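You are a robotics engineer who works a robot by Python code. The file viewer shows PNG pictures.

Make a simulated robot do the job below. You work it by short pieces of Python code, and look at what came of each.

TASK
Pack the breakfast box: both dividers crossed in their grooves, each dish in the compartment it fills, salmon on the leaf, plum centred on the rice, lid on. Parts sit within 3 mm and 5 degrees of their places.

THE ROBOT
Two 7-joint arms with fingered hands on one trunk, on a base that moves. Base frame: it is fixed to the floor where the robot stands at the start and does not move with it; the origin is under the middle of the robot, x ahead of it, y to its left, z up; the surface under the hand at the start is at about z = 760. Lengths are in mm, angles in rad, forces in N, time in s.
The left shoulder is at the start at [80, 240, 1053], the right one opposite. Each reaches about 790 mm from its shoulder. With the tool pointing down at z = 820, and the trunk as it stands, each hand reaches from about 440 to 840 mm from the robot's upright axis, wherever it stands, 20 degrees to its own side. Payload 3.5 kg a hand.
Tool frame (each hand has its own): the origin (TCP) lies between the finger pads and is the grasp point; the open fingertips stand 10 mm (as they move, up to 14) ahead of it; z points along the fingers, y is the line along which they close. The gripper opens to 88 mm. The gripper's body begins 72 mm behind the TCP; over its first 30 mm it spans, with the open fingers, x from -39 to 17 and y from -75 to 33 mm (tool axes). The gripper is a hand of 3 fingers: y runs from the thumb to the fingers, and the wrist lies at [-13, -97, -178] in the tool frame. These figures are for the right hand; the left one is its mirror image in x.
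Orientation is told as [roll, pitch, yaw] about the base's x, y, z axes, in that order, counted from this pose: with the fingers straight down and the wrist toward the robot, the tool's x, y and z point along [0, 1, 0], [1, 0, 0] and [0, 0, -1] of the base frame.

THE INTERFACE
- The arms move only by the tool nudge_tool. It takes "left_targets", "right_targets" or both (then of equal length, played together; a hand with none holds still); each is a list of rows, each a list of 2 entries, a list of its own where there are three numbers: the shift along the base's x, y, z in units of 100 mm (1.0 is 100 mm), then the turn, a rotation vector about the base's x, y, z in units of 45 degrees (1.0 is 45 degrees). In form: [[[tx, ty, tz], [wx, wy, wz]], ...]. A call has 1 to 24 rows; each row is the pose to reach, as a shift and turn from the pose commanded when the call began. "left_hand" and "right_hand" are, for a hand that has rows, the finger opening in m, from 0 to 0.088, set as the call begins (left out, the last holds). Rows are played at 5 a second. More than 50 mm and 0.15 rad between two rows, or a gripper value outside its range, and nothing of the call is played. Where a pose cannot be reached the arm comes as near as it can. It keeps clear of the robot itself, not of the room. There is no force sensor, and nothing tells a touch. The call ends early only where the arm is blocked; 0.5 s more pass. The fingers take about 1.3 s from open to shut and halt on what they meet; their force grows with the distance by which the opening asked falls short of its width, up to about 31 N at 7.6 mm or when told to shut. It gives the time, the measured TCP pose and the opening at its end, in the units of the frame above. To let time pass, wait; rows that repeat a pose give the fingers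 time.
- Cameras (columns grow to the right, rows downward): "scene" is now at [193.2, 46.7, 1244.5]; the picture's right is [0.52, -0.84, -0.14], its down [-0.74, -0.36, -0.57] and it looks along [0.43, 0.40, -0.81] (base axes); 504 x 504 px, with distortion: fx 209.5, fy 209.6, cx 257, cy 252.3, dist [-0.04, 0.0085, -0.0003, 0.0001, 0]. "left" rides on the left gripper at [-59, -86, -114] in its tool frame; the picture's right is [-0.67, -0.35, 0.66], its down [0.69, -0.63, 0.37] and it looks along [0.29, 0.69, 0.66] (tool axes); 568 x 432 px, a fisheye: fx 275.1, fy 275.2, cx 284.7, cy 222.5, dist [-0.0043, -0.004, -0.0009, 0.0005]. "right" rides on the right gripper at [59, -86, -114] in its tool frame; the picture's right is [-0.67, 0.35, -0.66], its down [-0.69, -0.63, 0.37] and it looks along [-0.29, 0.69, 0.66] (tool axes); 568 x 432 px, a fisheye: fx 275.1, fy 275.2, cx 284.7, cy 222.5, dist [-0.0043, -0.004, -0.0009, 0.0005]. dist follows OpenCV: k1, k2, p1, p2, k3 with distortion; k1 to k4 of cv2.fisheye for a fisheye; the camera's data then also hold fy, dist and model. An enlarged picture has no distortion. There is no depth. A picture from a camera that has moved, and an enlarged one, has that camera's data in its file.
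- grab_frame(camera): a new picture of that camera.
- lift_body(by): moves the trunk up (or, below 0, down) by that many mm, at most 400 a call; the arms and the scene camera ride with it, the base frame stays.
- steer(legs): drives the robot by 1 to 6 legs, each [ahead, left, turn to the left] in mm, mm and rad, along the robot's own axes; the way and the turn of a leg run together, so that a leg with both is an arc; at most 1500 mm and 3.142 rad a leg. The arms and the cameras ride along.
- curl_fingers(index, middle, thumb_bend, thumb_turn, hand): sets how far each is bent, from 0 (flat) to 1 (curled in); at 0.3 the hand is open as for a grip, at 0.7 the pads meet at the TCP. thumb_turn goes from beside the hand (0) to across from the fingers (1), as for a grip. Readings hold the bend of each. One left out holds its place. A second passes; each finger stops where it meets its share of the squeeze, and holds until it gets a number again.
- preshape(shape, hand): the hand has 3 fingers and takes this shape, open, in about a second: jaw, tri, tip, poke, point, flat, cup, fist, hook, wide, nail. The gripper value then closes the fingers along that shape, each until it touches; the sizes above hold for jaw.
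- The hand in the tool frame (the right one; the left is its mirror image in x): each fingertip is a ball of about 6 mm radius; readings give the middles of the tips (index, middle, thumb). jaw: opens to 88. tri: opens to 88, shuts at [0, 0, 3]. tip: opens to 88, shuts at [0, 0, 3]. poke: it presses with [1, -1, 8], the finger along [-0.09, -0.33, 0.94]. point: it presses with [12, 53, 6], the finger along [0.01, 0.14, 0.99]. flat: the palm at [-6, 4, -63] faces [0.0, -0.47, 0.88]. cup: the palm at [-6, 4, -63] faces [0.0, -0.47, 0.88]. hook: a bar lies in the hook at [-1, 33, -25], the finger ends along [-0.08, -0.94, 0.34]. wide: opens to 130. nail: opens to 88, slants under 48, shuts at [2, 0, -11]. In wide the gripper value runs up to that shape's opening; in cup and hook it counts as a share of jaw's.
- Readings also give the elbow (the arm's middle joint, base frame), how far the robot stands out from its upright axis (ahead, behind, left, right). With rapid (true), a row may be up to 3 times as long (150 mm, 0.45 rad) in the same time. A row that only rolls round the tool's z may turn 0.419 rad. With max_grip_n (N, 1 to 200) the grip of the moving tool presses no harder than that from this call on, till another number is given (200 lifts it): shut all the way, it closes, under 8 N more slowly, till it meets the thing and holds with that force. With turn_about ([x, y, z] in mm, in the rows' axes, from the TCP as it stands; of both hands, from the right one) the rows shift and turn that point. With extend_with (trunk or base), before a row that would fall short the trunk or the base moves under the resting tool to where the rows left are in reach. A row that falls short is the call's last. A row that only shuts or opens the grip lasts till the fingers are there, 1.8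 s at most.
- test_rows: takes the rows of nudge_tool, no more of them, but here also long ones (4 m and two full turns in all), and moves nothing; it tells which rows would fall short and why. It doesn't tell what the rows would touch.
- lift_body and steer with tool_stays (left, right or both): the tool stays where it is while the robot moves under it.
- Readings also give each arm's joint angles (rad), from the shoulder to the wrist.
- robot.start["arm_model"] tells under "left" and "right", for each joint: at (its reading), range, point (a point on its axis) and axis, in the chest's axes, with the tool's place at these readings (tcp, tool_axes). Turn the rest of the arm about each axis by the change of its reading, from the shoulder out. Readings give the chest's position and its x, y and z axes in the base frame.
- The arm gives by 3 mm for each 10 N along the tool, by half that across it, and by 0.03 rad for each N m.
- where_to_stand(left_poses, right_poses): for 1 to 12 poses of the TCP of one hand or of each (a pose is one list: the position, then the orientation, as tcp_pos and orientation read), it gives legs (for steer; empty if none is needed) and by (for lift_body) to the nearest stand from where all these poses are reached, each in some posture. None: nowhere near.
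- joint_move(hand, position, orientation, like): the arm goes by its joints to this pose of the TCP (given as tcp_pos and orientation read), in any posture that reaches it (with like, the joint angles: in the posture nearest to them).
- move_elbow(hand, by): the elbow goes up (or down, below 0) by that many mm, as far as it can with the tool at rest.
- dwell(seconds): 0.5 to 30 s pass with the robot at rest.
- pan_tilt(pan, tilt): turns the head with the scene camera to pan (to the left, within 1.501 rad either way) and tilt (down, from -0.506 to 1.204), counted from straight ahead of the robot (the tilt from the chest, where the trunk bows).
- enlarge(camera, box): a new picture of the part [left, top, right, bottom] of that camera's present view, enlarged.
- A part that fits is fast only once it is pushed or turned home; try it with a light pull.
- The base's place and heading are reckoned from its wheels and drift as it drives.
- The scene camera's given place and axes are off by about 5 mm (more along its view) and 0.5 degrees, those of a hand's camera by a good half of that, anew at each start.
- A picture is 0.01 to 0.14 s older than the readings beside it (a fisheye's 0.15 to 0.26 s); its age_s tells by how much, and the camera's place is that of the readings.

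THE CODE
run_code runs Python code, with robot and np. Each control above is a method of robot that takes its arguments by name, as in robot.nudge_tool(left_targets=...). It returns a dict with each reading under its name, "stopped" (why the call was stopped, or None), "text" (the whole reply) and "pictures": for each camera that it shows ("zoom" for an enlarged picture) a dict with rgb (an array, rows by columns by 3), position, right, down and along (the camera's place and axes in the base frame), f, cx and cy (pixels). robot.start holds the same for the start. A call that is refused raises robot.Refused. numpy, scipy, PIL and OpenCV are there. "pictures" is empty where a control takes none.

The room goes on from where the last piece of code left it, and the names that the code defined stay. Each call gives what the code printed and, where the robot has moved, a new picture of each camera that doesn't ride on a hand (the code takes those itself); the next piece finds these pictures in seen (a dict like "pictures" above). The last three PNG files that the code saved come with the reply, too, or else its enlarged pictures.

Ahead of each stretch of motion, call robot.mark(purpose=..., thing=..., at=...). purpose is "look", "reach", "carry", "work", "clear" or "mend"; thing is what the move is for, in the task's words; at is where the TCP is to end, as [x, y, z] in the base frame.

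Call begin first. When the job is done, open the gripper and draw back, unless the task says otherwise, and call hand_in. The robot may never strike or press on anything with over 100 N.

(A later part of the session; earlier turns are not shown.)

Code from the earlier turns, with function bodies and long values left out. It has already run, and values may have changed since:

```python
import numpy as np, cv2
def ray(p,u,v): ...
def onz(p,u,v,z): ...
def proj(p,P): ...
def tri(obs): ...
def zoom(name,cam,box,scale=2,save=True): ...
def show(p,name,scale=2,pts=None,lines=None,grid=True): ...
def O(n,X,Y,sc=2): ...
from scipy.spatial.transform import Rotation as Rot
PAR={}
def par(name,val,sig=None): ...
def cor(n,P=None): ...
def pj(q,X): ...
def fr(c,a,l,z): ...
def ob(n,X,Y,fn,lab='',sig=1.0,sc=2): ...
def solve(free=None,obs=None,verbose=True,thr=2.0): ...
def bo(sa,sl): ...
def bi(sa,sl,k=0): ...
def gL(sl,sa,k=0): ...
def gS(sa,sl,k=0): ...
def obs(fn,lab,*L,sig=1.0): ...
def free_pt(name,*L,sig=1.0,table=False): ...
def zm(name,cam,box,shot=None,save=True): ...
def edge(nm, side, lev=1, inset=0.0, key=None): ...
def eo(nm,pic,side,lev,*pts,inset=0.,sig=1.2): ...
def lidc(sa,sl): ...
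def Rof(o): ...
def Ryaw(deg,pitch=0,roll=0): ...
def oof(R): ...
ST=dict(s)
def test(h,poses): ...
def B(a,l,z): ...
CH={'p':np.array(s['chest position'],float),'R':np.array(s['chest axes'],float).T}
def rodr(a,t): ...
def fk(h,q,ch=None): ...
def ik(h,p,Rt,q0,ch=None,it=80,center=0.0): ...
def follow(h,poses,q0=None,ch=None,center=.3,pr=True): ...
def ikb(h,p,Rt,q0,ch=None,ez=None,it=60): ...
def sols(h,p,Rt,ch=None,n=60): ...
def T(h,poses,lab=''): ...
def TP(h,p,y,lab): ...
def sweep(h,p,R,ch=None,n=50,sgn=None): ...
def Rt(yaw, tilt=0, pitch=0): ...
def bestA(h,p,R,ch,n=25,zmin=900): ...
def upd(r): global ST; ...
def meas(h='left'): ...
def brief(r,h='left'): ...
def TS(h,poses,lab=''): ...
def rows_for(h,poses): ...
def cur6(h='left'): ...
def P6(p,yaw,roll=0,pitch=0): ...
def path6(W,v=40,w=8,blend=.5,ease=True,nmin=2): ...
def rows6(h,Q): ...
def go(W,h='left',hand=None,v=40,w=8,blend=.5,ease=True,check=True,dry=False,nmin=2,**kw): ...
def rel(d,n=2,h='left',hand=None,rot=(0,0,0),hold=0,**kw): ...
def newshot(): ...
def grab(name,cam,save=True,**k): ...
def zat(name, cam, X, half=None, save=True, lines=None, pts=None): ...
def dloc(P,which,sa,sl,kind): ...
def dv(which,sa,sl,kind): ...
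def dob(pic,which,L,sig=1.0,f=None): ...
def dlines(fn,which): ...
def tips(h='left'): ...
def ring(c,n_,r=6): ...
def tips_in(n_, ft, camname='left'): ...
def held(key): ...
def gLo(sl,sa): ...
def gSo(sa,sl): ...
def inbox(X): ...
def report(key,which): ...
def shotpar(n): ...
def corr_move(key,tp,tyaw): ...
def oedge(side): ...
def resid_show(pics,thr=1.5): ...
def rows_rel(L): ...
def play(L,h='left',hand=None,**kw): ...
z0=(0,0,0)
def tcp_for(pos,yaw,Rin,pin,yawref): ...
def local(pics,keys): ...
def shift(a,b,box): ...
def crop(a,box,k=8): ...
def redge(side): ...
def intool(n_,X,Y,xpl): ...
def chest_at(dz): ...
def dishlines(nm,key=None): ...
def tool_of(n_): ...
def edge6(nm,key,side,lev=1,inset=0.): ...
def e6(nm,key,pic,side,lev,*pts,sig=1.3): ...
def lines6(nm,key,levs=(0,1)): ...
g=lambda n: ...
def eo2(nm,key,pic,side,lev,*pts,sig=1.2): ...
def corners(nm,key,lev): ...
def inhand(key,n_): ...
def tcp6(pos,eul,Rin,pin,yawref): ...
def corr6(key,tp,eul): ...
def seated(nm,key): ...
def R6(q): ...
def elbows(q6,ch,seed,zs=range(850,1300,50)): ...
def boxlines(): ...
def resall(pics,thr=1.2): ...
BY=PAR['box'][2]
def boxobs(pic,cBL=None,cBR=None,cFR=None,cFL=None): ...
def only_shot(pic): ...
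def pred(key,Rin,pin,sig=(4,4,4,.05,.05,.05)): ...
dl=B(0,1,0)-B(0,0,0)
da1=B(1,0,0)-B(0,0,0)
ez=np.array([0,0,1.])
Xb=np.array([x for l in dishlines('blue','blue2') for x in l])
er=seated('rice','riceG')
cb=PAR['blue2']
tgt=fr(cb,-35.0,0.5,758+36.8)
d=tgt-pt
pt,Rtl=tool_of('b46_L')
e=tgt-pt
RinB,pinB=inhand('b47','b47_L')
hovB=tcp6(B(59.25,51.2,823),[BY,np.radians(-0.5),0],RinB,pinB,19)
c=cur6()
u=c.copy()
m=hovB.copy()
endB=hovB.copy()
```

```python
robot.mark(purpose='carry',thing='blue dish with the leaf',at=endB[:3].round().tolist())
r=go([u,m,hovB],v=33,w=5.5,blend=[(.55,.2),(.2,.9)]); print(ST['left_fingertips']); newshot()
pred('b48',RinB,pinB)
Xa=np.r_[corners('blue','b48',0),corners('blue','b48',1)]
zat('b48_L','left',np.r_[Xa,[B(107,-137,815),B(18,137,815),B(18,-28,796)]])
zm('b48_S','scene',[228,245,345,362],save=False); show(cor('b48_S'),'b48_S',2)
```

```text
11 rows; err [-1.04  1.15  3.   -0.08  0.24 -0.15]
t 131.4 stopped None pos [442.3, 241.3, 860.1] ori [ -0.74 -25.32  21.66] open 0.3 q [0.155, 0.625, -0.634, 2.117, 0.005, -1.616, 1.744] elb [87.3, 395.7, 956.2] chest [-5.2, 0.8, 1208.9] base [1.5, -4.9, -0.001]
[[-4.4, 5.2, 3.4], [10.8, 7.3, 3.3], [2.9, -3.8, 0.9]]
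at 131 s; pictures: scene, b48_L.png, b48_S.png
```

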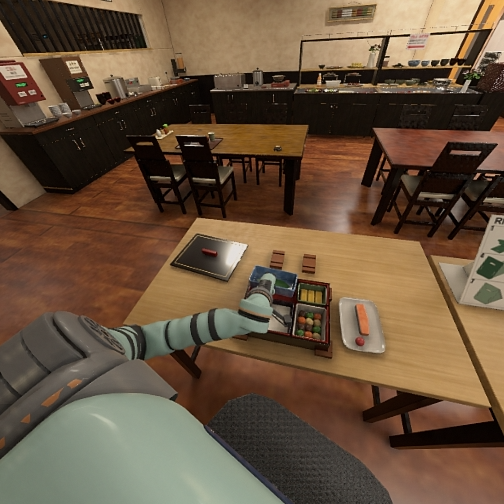

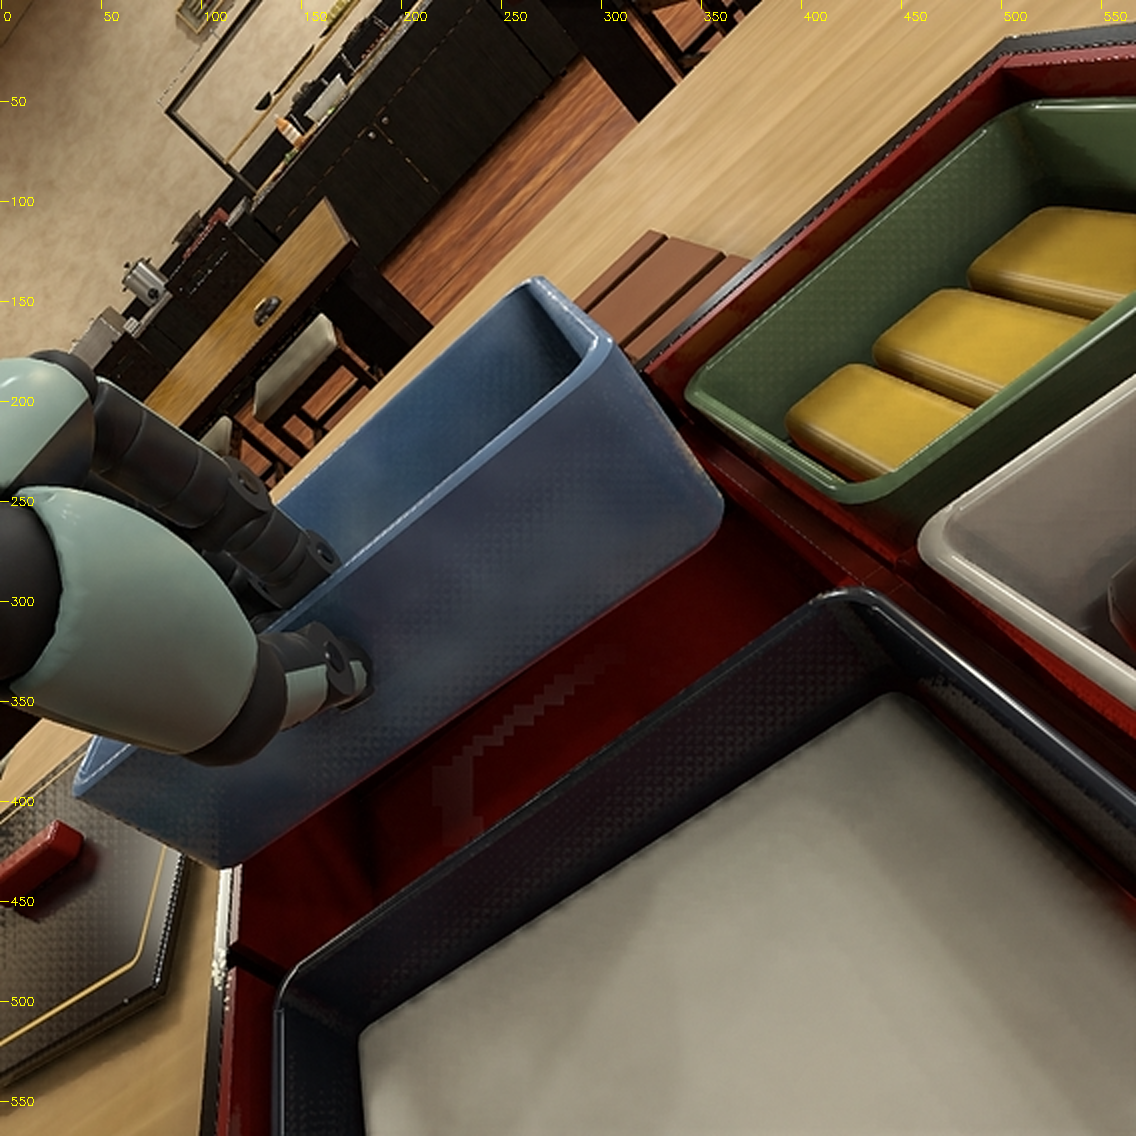

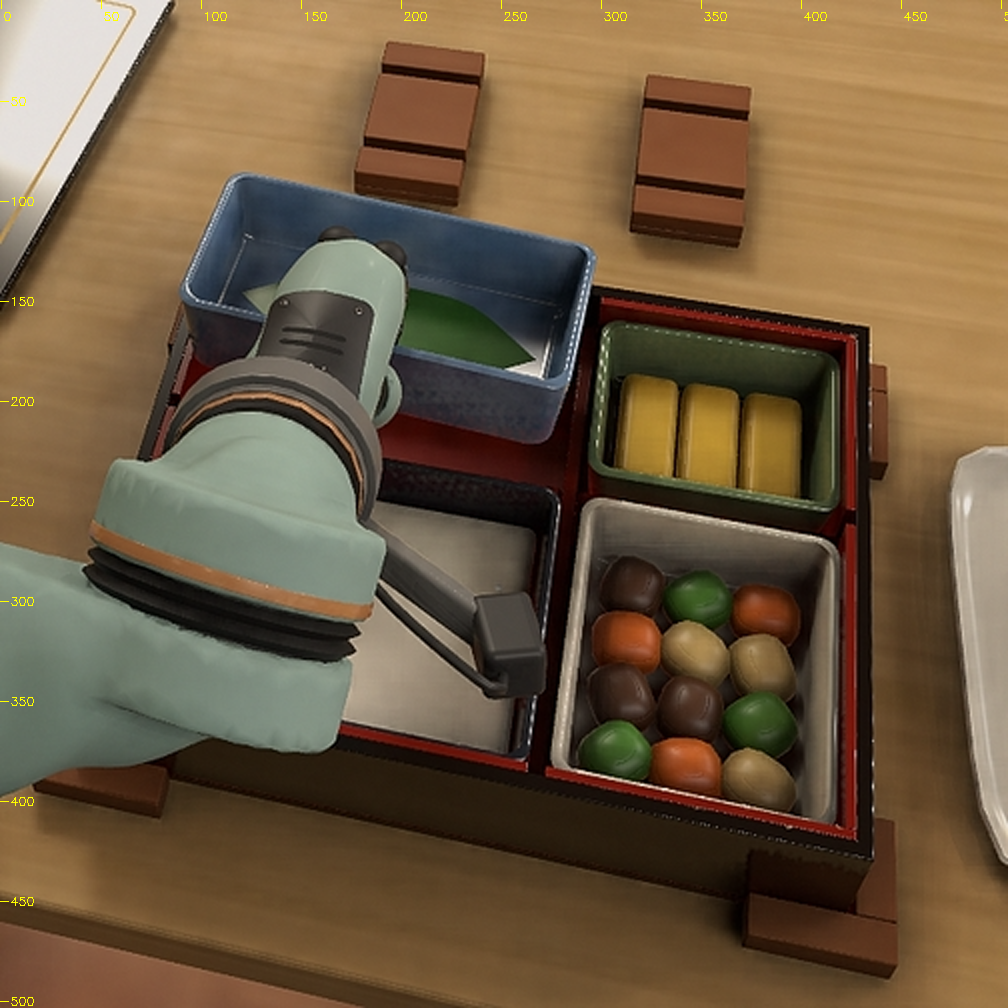

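```python
ob('b48_L',1004,38,bo(1,-1),'boBR'); ob('b48_L',232,948,gL(1,1),'gL',3); ob('b48_L',230,964,gL(1,-1),'gL',3)
for x,y in [(720,289),(900,132)]: ob('b48_L',x,y,oedge('B'),'oB',1.5)
for x,y in [(218,880),(200,1120)]: ob('b48_L',x,y,oedge('L'),'oL',1.5)
for x,y in [(800,607),(540,791),(310,960)]: ob('b48_L',x,y,er('L'),'riceBack',2)
for x,y in [(900,603),(1130,792)]: ob('b48_L',x,y,er('B'),'riceRight',2.5)
e6('blue','b48','b48_L','B',1,(280,494),(505,295))
e6('blue','b48','b48_L','R',1,(555,287),(605,330),sig=2)
e6('blue','b48','b48_L','F',1,(570,389),(350,581),sig=2)
e6('blue','b48','b48_L','F',0,(690,554),(270,847))
boxobs('b48_S',None,(871,326),(874,858),None)
for x,y in [(610,289)]: ob('b48_S',x,y,oedge('B'),'oB',1.5)
for x,y in [(141,450),(180,330)]: ob('b48_S',x,y,oedge('L'),'oL',1.5)
for x,y in [(350,753)]: ob('b48_S',x,y,oedge('F'),'oF',2)
e6('blue','b48','b48_S','B',1,(260,174),(570,241))
e6('blue','b48','b48_S','L',1,(222,190),(184,282))
e6('blue','b48','b48_S','R',1,(595,270),(570,372))
e6('blue','b48','b48_S','F',1,(205,311),(255,323),(410,358),(540,388),sig=1.6)
e6('blue','b48','b48_S','F',0,(400,418),(520,443),sig=1.6)
local(['b48_L','b48_S'],['b48']); resall(['b48_L','b48_S']); print(inbox(PAR['b48'][:3]),np.degrees(PAR['b48'][3:]))
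RinB,pinB=inhand('b48','b48_L'); print('TCP in dish',-RinB.T@pinB, 'tips',(np.array(ST['left_fingertips'])-pinB)@RinB)
rl=[list(er(s)(PAR)) for s in 'BFLR']
show(cor('b48_L'),'o1',2,lines=lines6('blue','b48')+boxlines()+rl);show(cor('b48_S'),'o2',2,lines=lines6('blue','b48')+boxlines())
```

```text
res b48_L gL [ 2.44 -2.97]
  res b48_L gL [2.79 1.63]
b48 [473.5943, 249.3315, 823.5009, 0.2763, 0.0652, 0.0169] [1.146, 0.599, 0.841, 0.012, 0.01, 0.011]
sh_left48 [1.7491, 0.6597, -0.0317, 0.0005, 0.0011, 0.0] [0.435, 0.39, 0.471, 0.001, 0.002, 0.001]
sh_scene48 [0.2685, 0.0212, -0.1538, -0.0001, 0.0004, -0.0] [0.502, 0.486, 0.563, 0.001, 0.001, 0.001]
  r b48_L gL (232, 948) [ 2.4 -3. ]
  r b48_L gL (230, 964) [2.8 1.6]
  r b48_L riceBack (310, 960) [-2.4]
  r b48_L riceRight (900, 603) [-2.2]
  r b48_L blueB1 (505, 295) [1.4]
  r b48_L blueF1 (570, 389) [-1.6]
  r b48_L blueF1 (350, 581) [2.4]
  r b48_S blueR1 (570, 372) [2.]
  r b48_S blueF0 (400, 418) [2.1]
[ 54.8   51.37 823.5 ] [15.83  3.73  0.97]
TCP in dish [-35.62  -0.3   33.35] tips [[-29.03  -4.11  33.04]
 [-28.69  11.22  33.62]
 [-38.76   2.23  30.63]]
at 131 s; pictures: o1.png, o2.png
```

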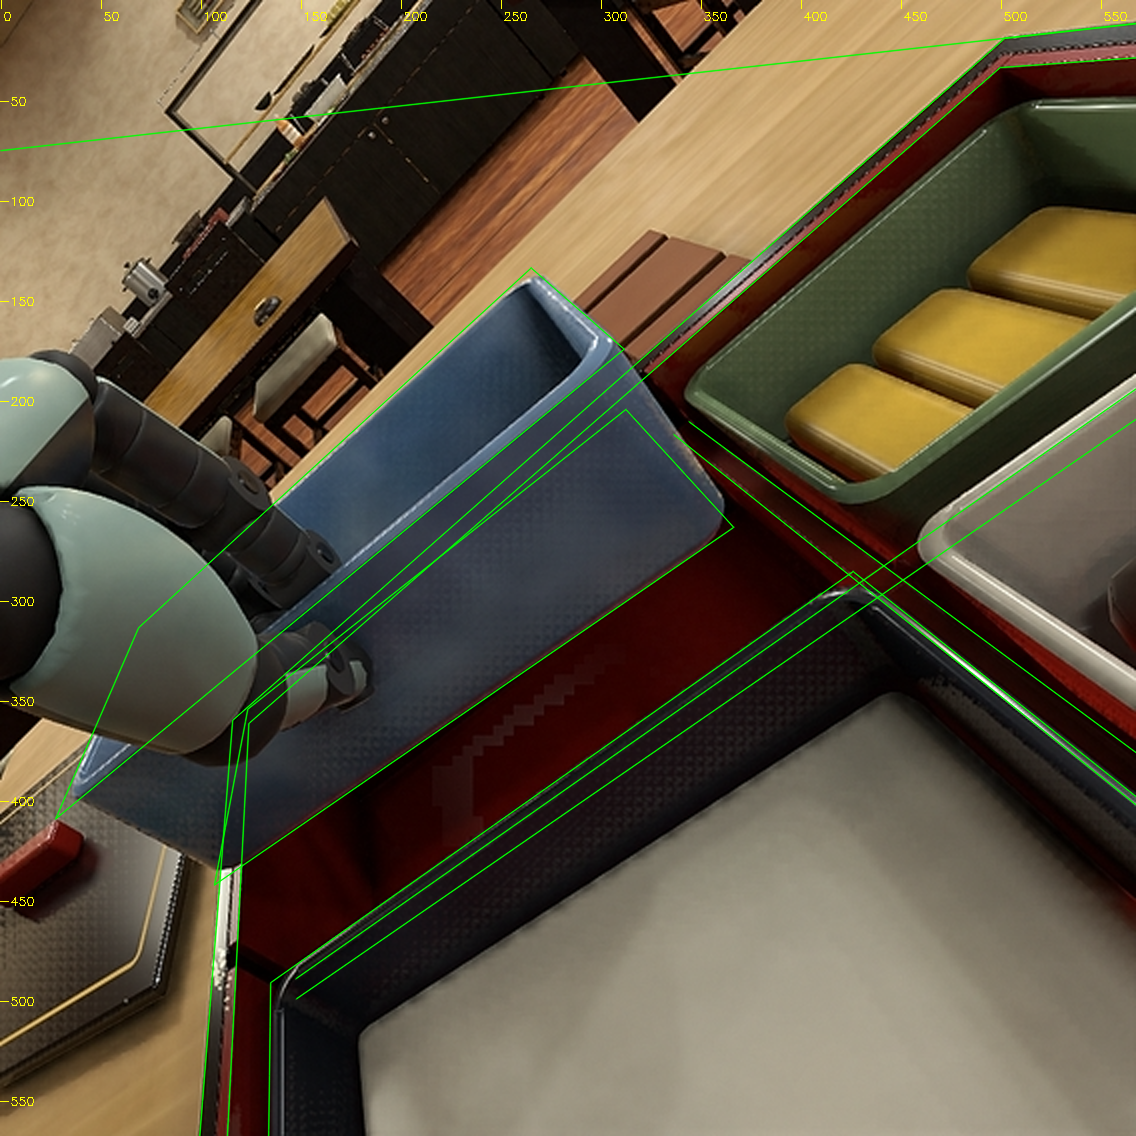

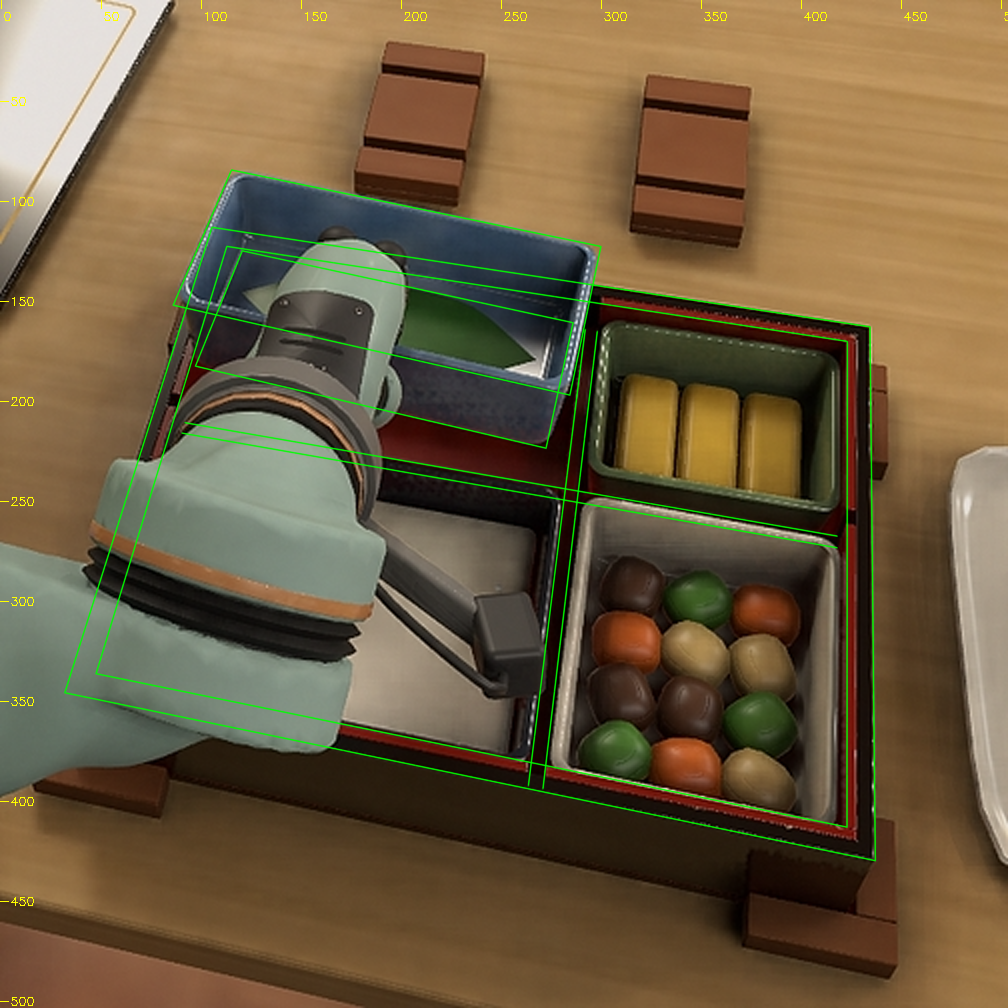

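```python
d,w=corr6('b48',B(59.0,51.2,823.5),[BY,np.radians(0.8),0]); print(d,w)
pt,Rtl=tool_of('b48_L'); th=pt+d+Rot.from_rotvec(np.radians(w)).apply(Rtl@np.array(ST['left_fingertips'][2])); print('thumb',inbox(th))
dz=815.8-th[2]; print(dz)
L=[(d*.5+[0,0,-2],w*.5),(d+[0,0,-7],w),(d+[0,0,-17],w),(d+[0,0,-27],w),(d+[0,0,dz+4],w),(d+[0,0,dz],w)]
print(robot.test_rows(left_targets=rows_rel(L))['text'])
robot.mark(purpose='carry',thing='blue dish with the leaf',at=(meas()[0]+L[-1][0]).round().tolist())
r=play(L); newshot(); print(ST['left_fingertips'])
pred('b49',RinB,pinB); print(inbox(PAR['b49'][:3]),np.degrees(PAR['b49'][3:]))
Xa=np.r_[corners('blue','b49',1)]
zat('b49_L','left',np.r_[Xa,[B(107,-137,815),B(18,137,815),B(18,-28,796)]])
zm('b49_S','scene',[235,255,340,360],save=False); show(cor('b49_S'),'b49_S',2)
```

```text
[ 2.65 -0.74 -1.72] [-0.04 -3.09  3.57]
thumb [ 20.52  53.52 854.68]
-38.88452136157639
every row is in reach
left fingertips at the last pose, as now bent (base frame): [[453.0, 238.0, 817.0], [448.0, 253.0, 818.0], [442.0, 240.0, 814.0]]
t 133.1 stopped None pos [446.6, 240.9, 817.3] ori [ -2.01 -28.13  25.9 ] open 0.4 q [0.147, 0.571, -0.703, 1.955, -0.19, -1.541, 1.888] elb [82.8, 386.4, 946.1] chest [-5.4, 0.4, 1209.0] base [1.5, -4.9, -0.001]
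[[-4.4, 5.2, 3.4], [7.5, 7.5, 3.1], [0.2, -4.0, 0.5]]
[ 61.67  52.82 783.45] [19.51  0.81  0.12]
at 133 s; pictures: scene, b49_L.png, b49_S.png
```

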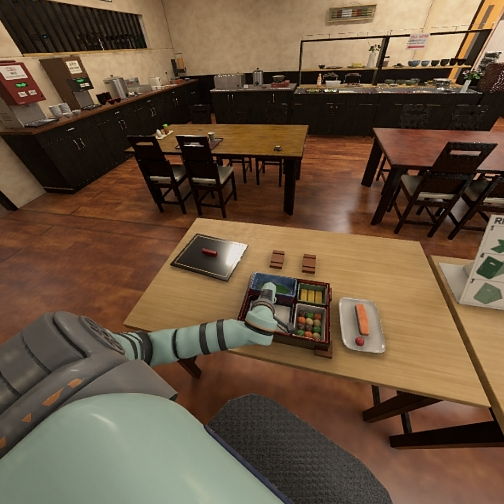

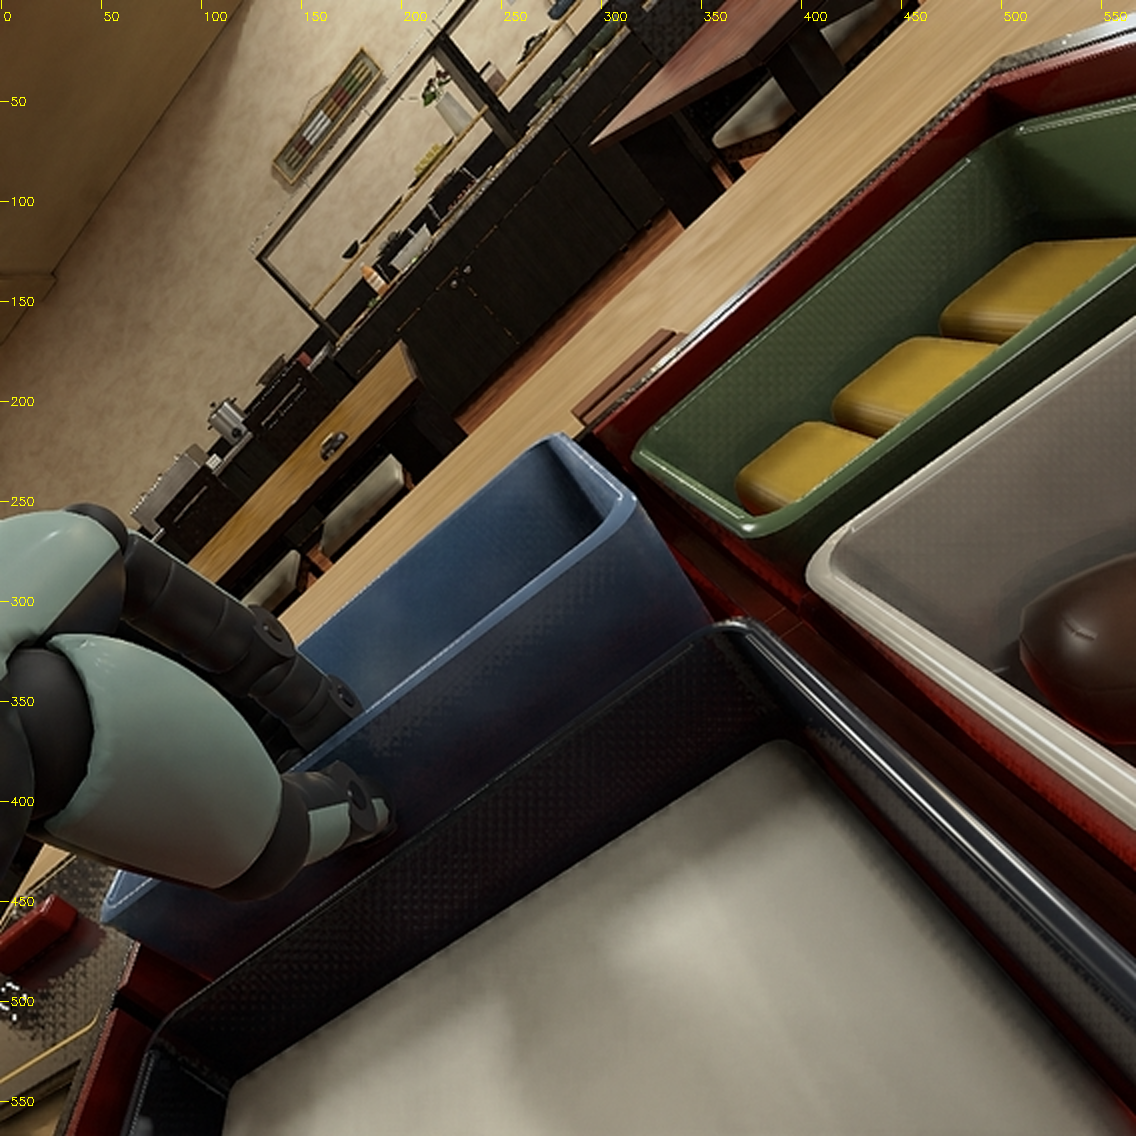

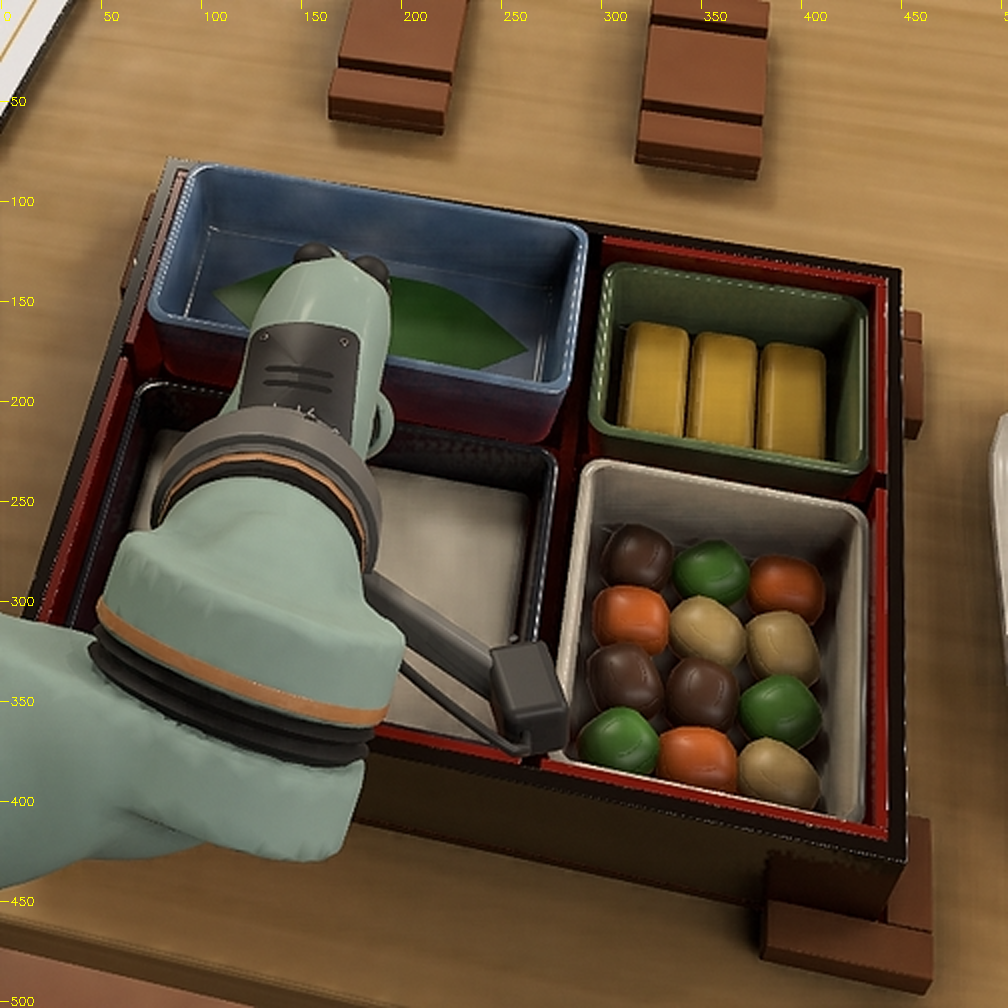

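```python
ob('b49_L',1001,57,bo(1,-1),'boBR'); ob('b49_L',121,992,gL(1,1),'gL',3); ob('b49_L',114,1007,gL(1,-1),'gL',3)
for x,y in [(720,303),(900,145)]: ob('b49_L',x,y,oedge('B'),'oB',1.5)
for x,y in [(110,990),(62,1120)]: ob('b49_L',x,y,oedge('L'),'oL',2)
for x,y in [(690,634),(440,815),(190,997)]: ob('b49_L',x,y,er('L'),'riceBack',2)
for x,y in [(790,650),(1130,960)]: ob('b49_L',x,y,er('B'),'riceRight',3)
e6('blue','b49','b49_L','B',1,(305,641),(530,446))
e6('blue','b49','b49_L','R',1,(575,440),(628,485),sig=2)
e6('blue','b49','b49_L','F',1,(600,545),(380,713),sig=2)
boxobs('b49_S',(166,157),(902,269),(906,861),None)
for x,y in [(610,226)]: ob('b49_S',x,y,oedge('B'),'oB',1.5)
for x,y in [(25,615),(120,310)]: ob('b49_S',x,y,oedge('L'),'oL',1.5)
e6('blue','b49','b49_S','B',1,(225,165),(565,222))
e6('blue','b49','b49_S','L',1,(185,182),(150,300))
e6('blue','b49','b49_S','R',1,(587,250),(571,378))
e6('blue','b49','b49_S','F',1,(175,324),(240,336),(400,366),(540,392),sig=1.6)
local(['b49_L','b49_S'],['b49']); resall(['b49_L','b49_S']); print(inbox(PAR['b49'][:3]),np.degrees(PAR['b49'][3:]))
print([inbox(x).round(1) for x in corners('blue','b49',1)]); print([inbox(x).round(1) for x in corners('blue','b49',0)])
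pt,Rtl=tool_of('b49_L'); print('thumb',inbox(pt+Rtl@np.array(ST['left_fingertips'][2])))
show(cor('b49_L'),'o1',2,lines=lines6('blue','b49',(1,))+boxlines()+rl);show(cor('b49_S'),'o2',2,lines=lines6('blue','b49')+boxlines())
```

```text
res b49_L gL [ 0.98 -2.89]
b49 [479.4639, 250.5782, 783.6425, 0.3366, 0.0073, 0.0257] [1.144, 0.609, 0.781, 0.01, 0.009, 0.011]
sh_scene49 [0.2819, 0.0111, -0.2086, -0.0001, 0.0006, -0.0001] [0.502, 0.485, 0.557, 0.001, 0.001, 0.001]
sh_left49 [0.5922, 1.1755, -0.9309, -0.0003, 0.0003, 0.0005] [0.389, 0.36, 0.491, 0.001, 0.001, 0.001]
  r b49_L gL (121, 992) [ 1.  -2.9]
  r b49_L gL (114, 1007) [0.4 1.1]
  r b49_L oB (720, 303) [-1.4]
  r b49_L oL (110, 990) [-1.8]
  r b49_L oL (62, 1120) [-2.]
[ 60.75  50.6  783.64] [19.29  0.42  1.47]
[array([ 98.4, 124.8, 827.5]), array([ 98.1, -25.9, 823.6]), array([ 24. , 124.9, 828. ]), array([ 23.7, -25.8, 824.2])]
[array([ 92.6, 120.4, 785.7]), array([ 92.4, -19.3, 782.1]), array([ 29.2, 120.5, 786.2]), array([ 28.9, -19.2, 782.6])]
thumb [ 21.08  51.14 815.77]
at 133 s; pictures: o1.png, o2.png
```

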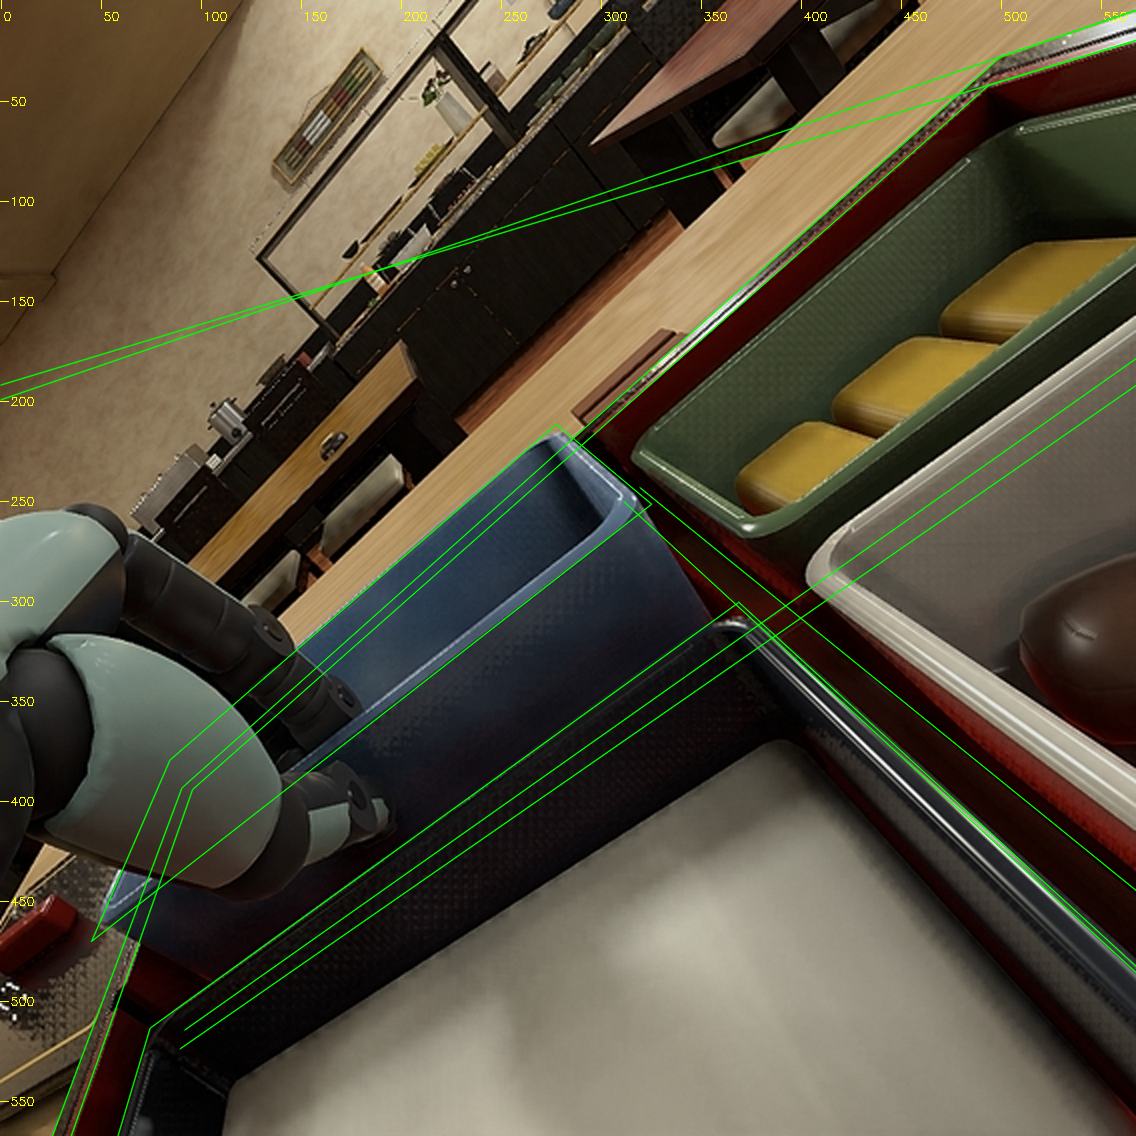

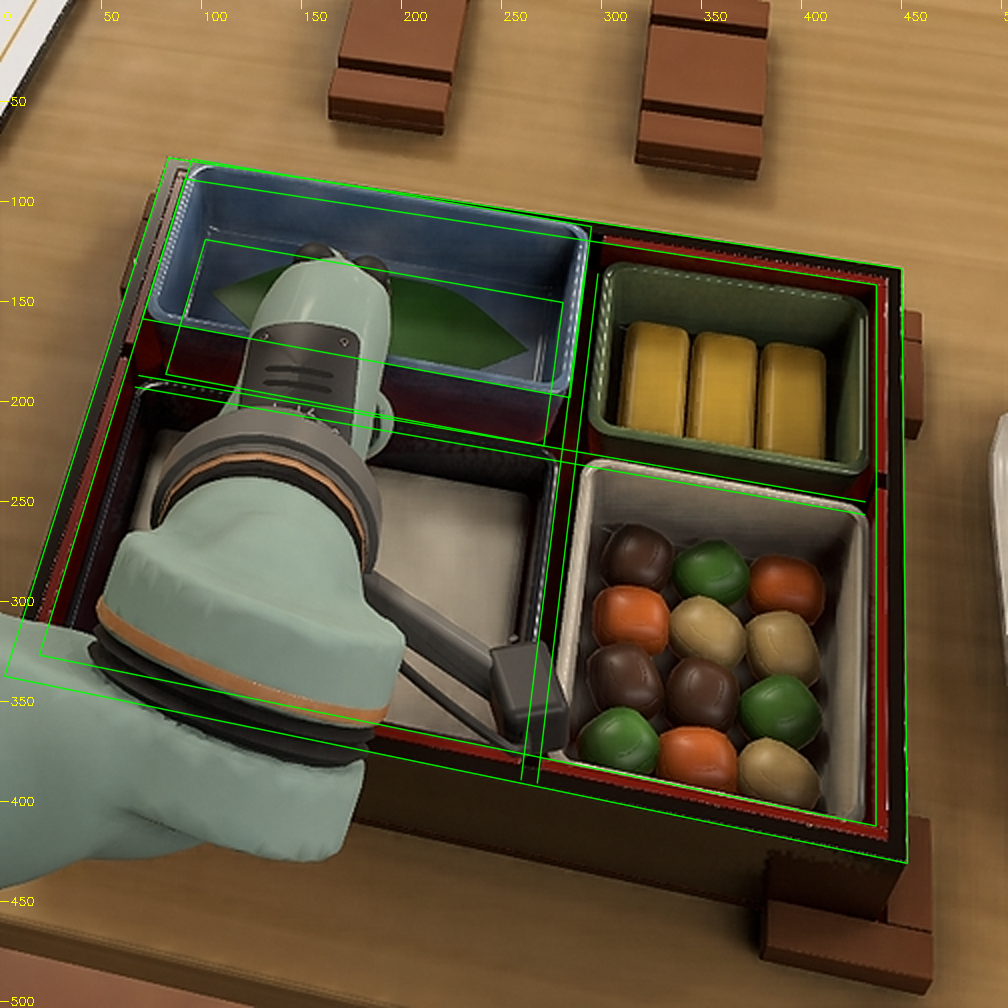

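```python
r=play([(-1.2*da1+0.4*dl,z0)])
p0=meas()[0]
robot.mark(purpose='clear',thing='blue dish with the leaf',at=(p0+9*da1+34*ez).round().tolist())
r=play([(1*da1+2*ez,z0),(5*da1+4.5*ez,z0),(9*da1+11*ez,z0),(9*da1+23*ez,z0),(9*da1+34*ez,z0)],hand=8); newshot(); print(ST['left_fingertips'])
zat('b50_L','left',np.r_[Xa,[B(107,-137,815),B(18,137,815),B(18,-28,796)]])
zm('b50_S','scene',[235,255,340,360],save=False); show(cor('b50_S'),'b50_S',2)
```

```text
t 133.6 stopped None pos [444.0, 239.1, 818.2] ori [ -2.18 -28.19  25.95] open 0.4 q [0.141, 0.572, -0.703, 1.96, -0.192, -1.541, 1.888] elb [77.6, 386.7, 944.7] chest [-4.9, 0.4, 1209.0] base [1.5, -4.9, -0.001]
t 135.1 stopped None pos [452.5, 241.8, 850.9] ori [ -2.18 -28.36  25.95] open 8.4 q [0.164, 0.581, -0.649, 2.042, -0.099, -1.606, 1.819] elb [88.4, 390.8, 948.8] chest [-5.5, -0.7, 1208.7] base [1.5, -4.9, -0.001]
[[-5.3, 8.9, 3.3], [7.4, 9.9, 3.4], [0.3, -9.2, 1.3]]
at 135 s; pictures: scene, b50_L.png, b50_S.png
```

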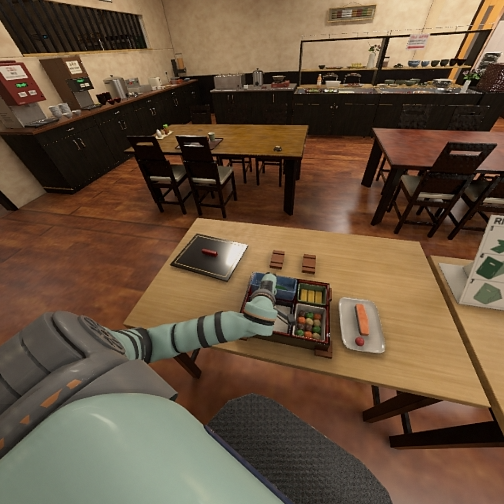

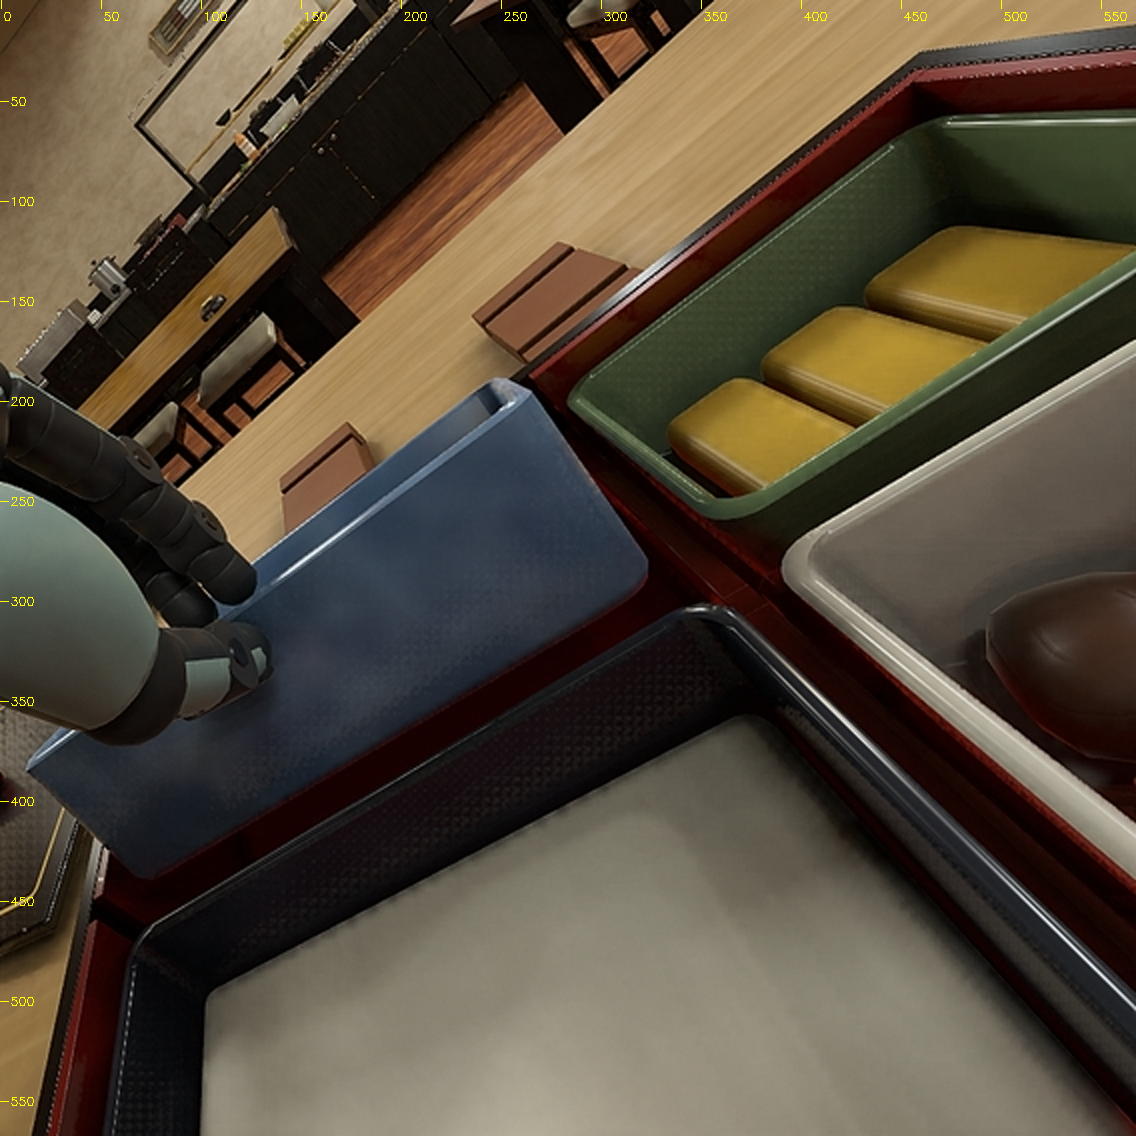

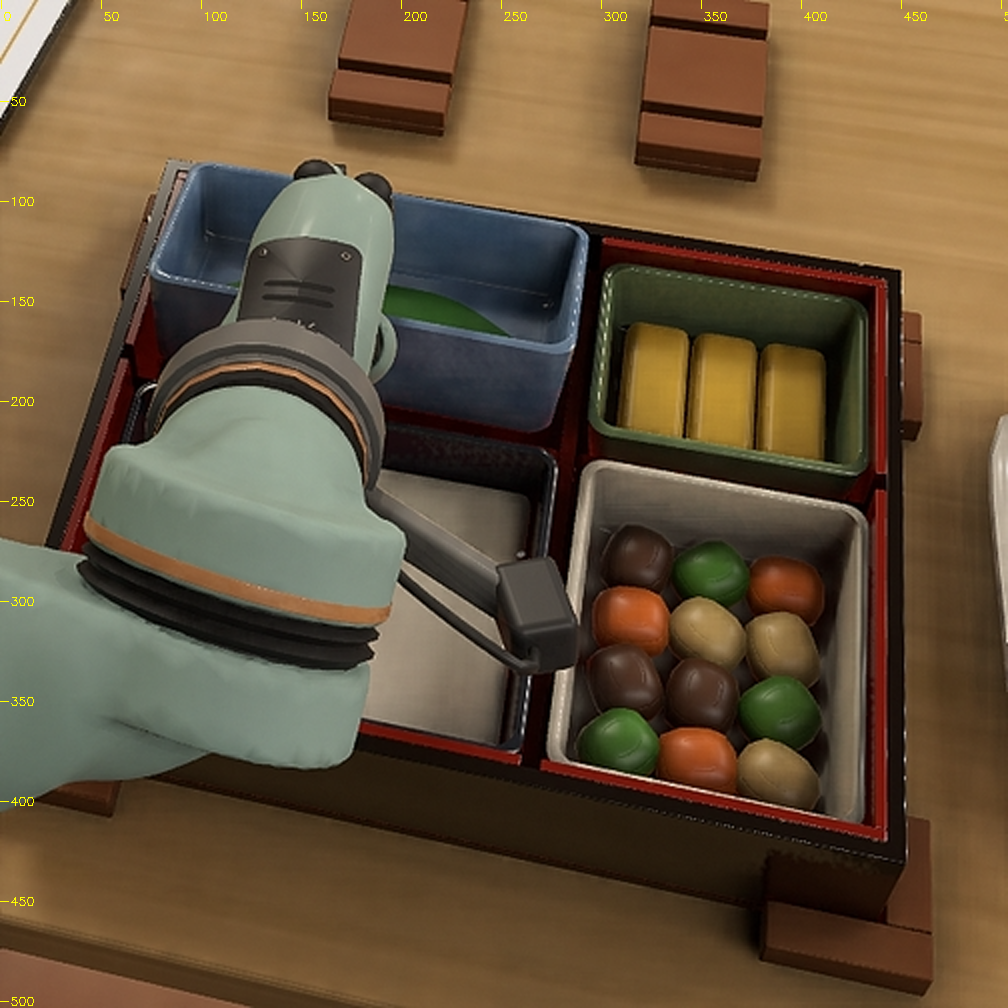

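```python
par('b50',[*B(55,51,795),BY,.3,0],[10,8,15,.08,.25,.08])
ob('b50_L',922,52,bo(1,-1),'boBR'); ob('b50_L',94,901,gL(1,1),'gL',3); ob('b50_L',88,921,gL(1,-1),'gL',3)
for x,y in [(660,258),(830,125)]: ob('b50_L',x,y,oedge('B'),'oB',1.5)
for x,y in [(88,880),(35,1120)]: ob('b50_L',x,y,oedge('L'),'oL',2)
for x,y in [(665,614),(400,774),(170,914)]: ob('b50_L',x,y,er('L'),'riceBack',2)
for x,y in [(760,630),(1130,985)]: ob('b50_L',x,y,er('B'),'riceRight',3)
e6('blue','b50','b50_L','B',1,(260,560),(480,388))
e6('blue','b50','b50_L','F',1,(500,421),(280,587),sig=2)
e6('blue','b50','b50_L','F',0,(610,609),(190,862),sig=2)
boxobs('b50_S',(166,160),(902,271),(906,862),None)
for x,y in [(610,228)]: ob('b50_S',x,y,oedge('B'),'oB',1.5)
for x,y in [(50,540),(120,312)]: ob('b50_S',x,y,oedge('L'),'oL',1.5)
e6('blue','b50','b50_S','B',1,(225,165),(565,224))
e6('blue','b50','b50_S','L',1,(183,182),(152,255))
e6('blue','b50','b50_S','R',1,(587,250),(576,335))
e6('blue','b50','b50_S','F',1,(175,282),(230,293),(400,325),(540,351),sig=1.6)
e6('blue','b50','b50_S','F',0,(400,408),(520,430),sig=1.6)
local(['b50_L','b50_S'],['b50']); resall(['b50_L','b50_S']); print(inbox(PAR['b50'][:3]),np.degrees(PAR['b50'][3:]))
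print([inbox(x).round(1) for x in corners('blue','b50',1)]); print([inbox(x).round(1) for x in corners('blue','b50',0)])
pt,Rtl=tool_of('b50_L'); print('tips',[inbox(pt+Rtl@np.array(f)) for f in ST['left_fingertips']])
zm('b50_T','left',[265,230,345,310],save=False); show(cor('b50_T'),'b50_T',2)
show(cor('b50_L'),'o1',2,lines=lines6('blue','b50')+rl);show(cor('b50_S'),'o2',2,lines=lines6('blue','b50')+boxlines())
```

```text
res b50_L gL [ 3.55 -2.78]
  res b50_L gL [ 4.31 -0.71]
b50 [468.8082, 246.4599, 797.0329, 0.3353, 0.3349, 0.0134] [1.235, 0.752, 1.066, 0.016, 0.01, 0.013]
sh_scene50 [0.2768, -0.2313, -0.1458, 0.0003, 0.0007, 0.0002] [0.506, 0.498, 0.558, 0.001, 0.001, 0.001]
sh_left50 [1.0711, 1.2382, -1.1566, 0.0005, 0.0007, -0.0003] [0.459, 0.39, 0.499, 0.001, 0.001, 0.001]
  r b50_L gL (94, 901) [ 3.5 -2.8]
  r b50_L gL (88, 921) [ 4.3 -0.7]
  r b50_L oL (88, 880) [-1.2]
  r b50_L riceRight (1130, 985) [-1.9]
  r b50_L blueB1 (480, 388) [1.5]
  r b50_L blueF1 (500, 421) [-1.3]
  r b50_L blueF0 (610, 609) [-3.8]
  r b50_L blueF0 (190, 862) [-2.9]
  r b50_S bo(-1, -1) (906, 862) [0.3 1.2]
  r b50_S blueB1 (225, 165) [-1.9]
  r b50_S blueL1 (152, 255) [-1.5]
  r b50_S blueF1 (230, 293) [1.8]
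  r b50_S blueF1 (400, 325) [2.7]
  r b50_S blueF1 (540, 351) [3.3]
[ 49.33  50.25 797.03] [19.21 19.19  0.77]
[array([ 98.9, 124.9, 825.6]), array([ 97.8, -25.8, 823.7]), array([ 28.6, 125.1, 850.1]), array([ 27.5, -25.6, 848.2])]
[array([ 79.9, 120. , 788. ]), array([ 78.9, -19.7, 786.2]), array([ 20. , 120.2, 808.8]), array([ 19. , -19.6, 807. ])]
tips [array([ 40.57,  46.87, 853.07]), array([ 40.29,  59.61, 853.03]), array([ 23.26,  50.61, 846.04])]
at 135 s; pictures: b50_T.png, o1.png, o2.png
```

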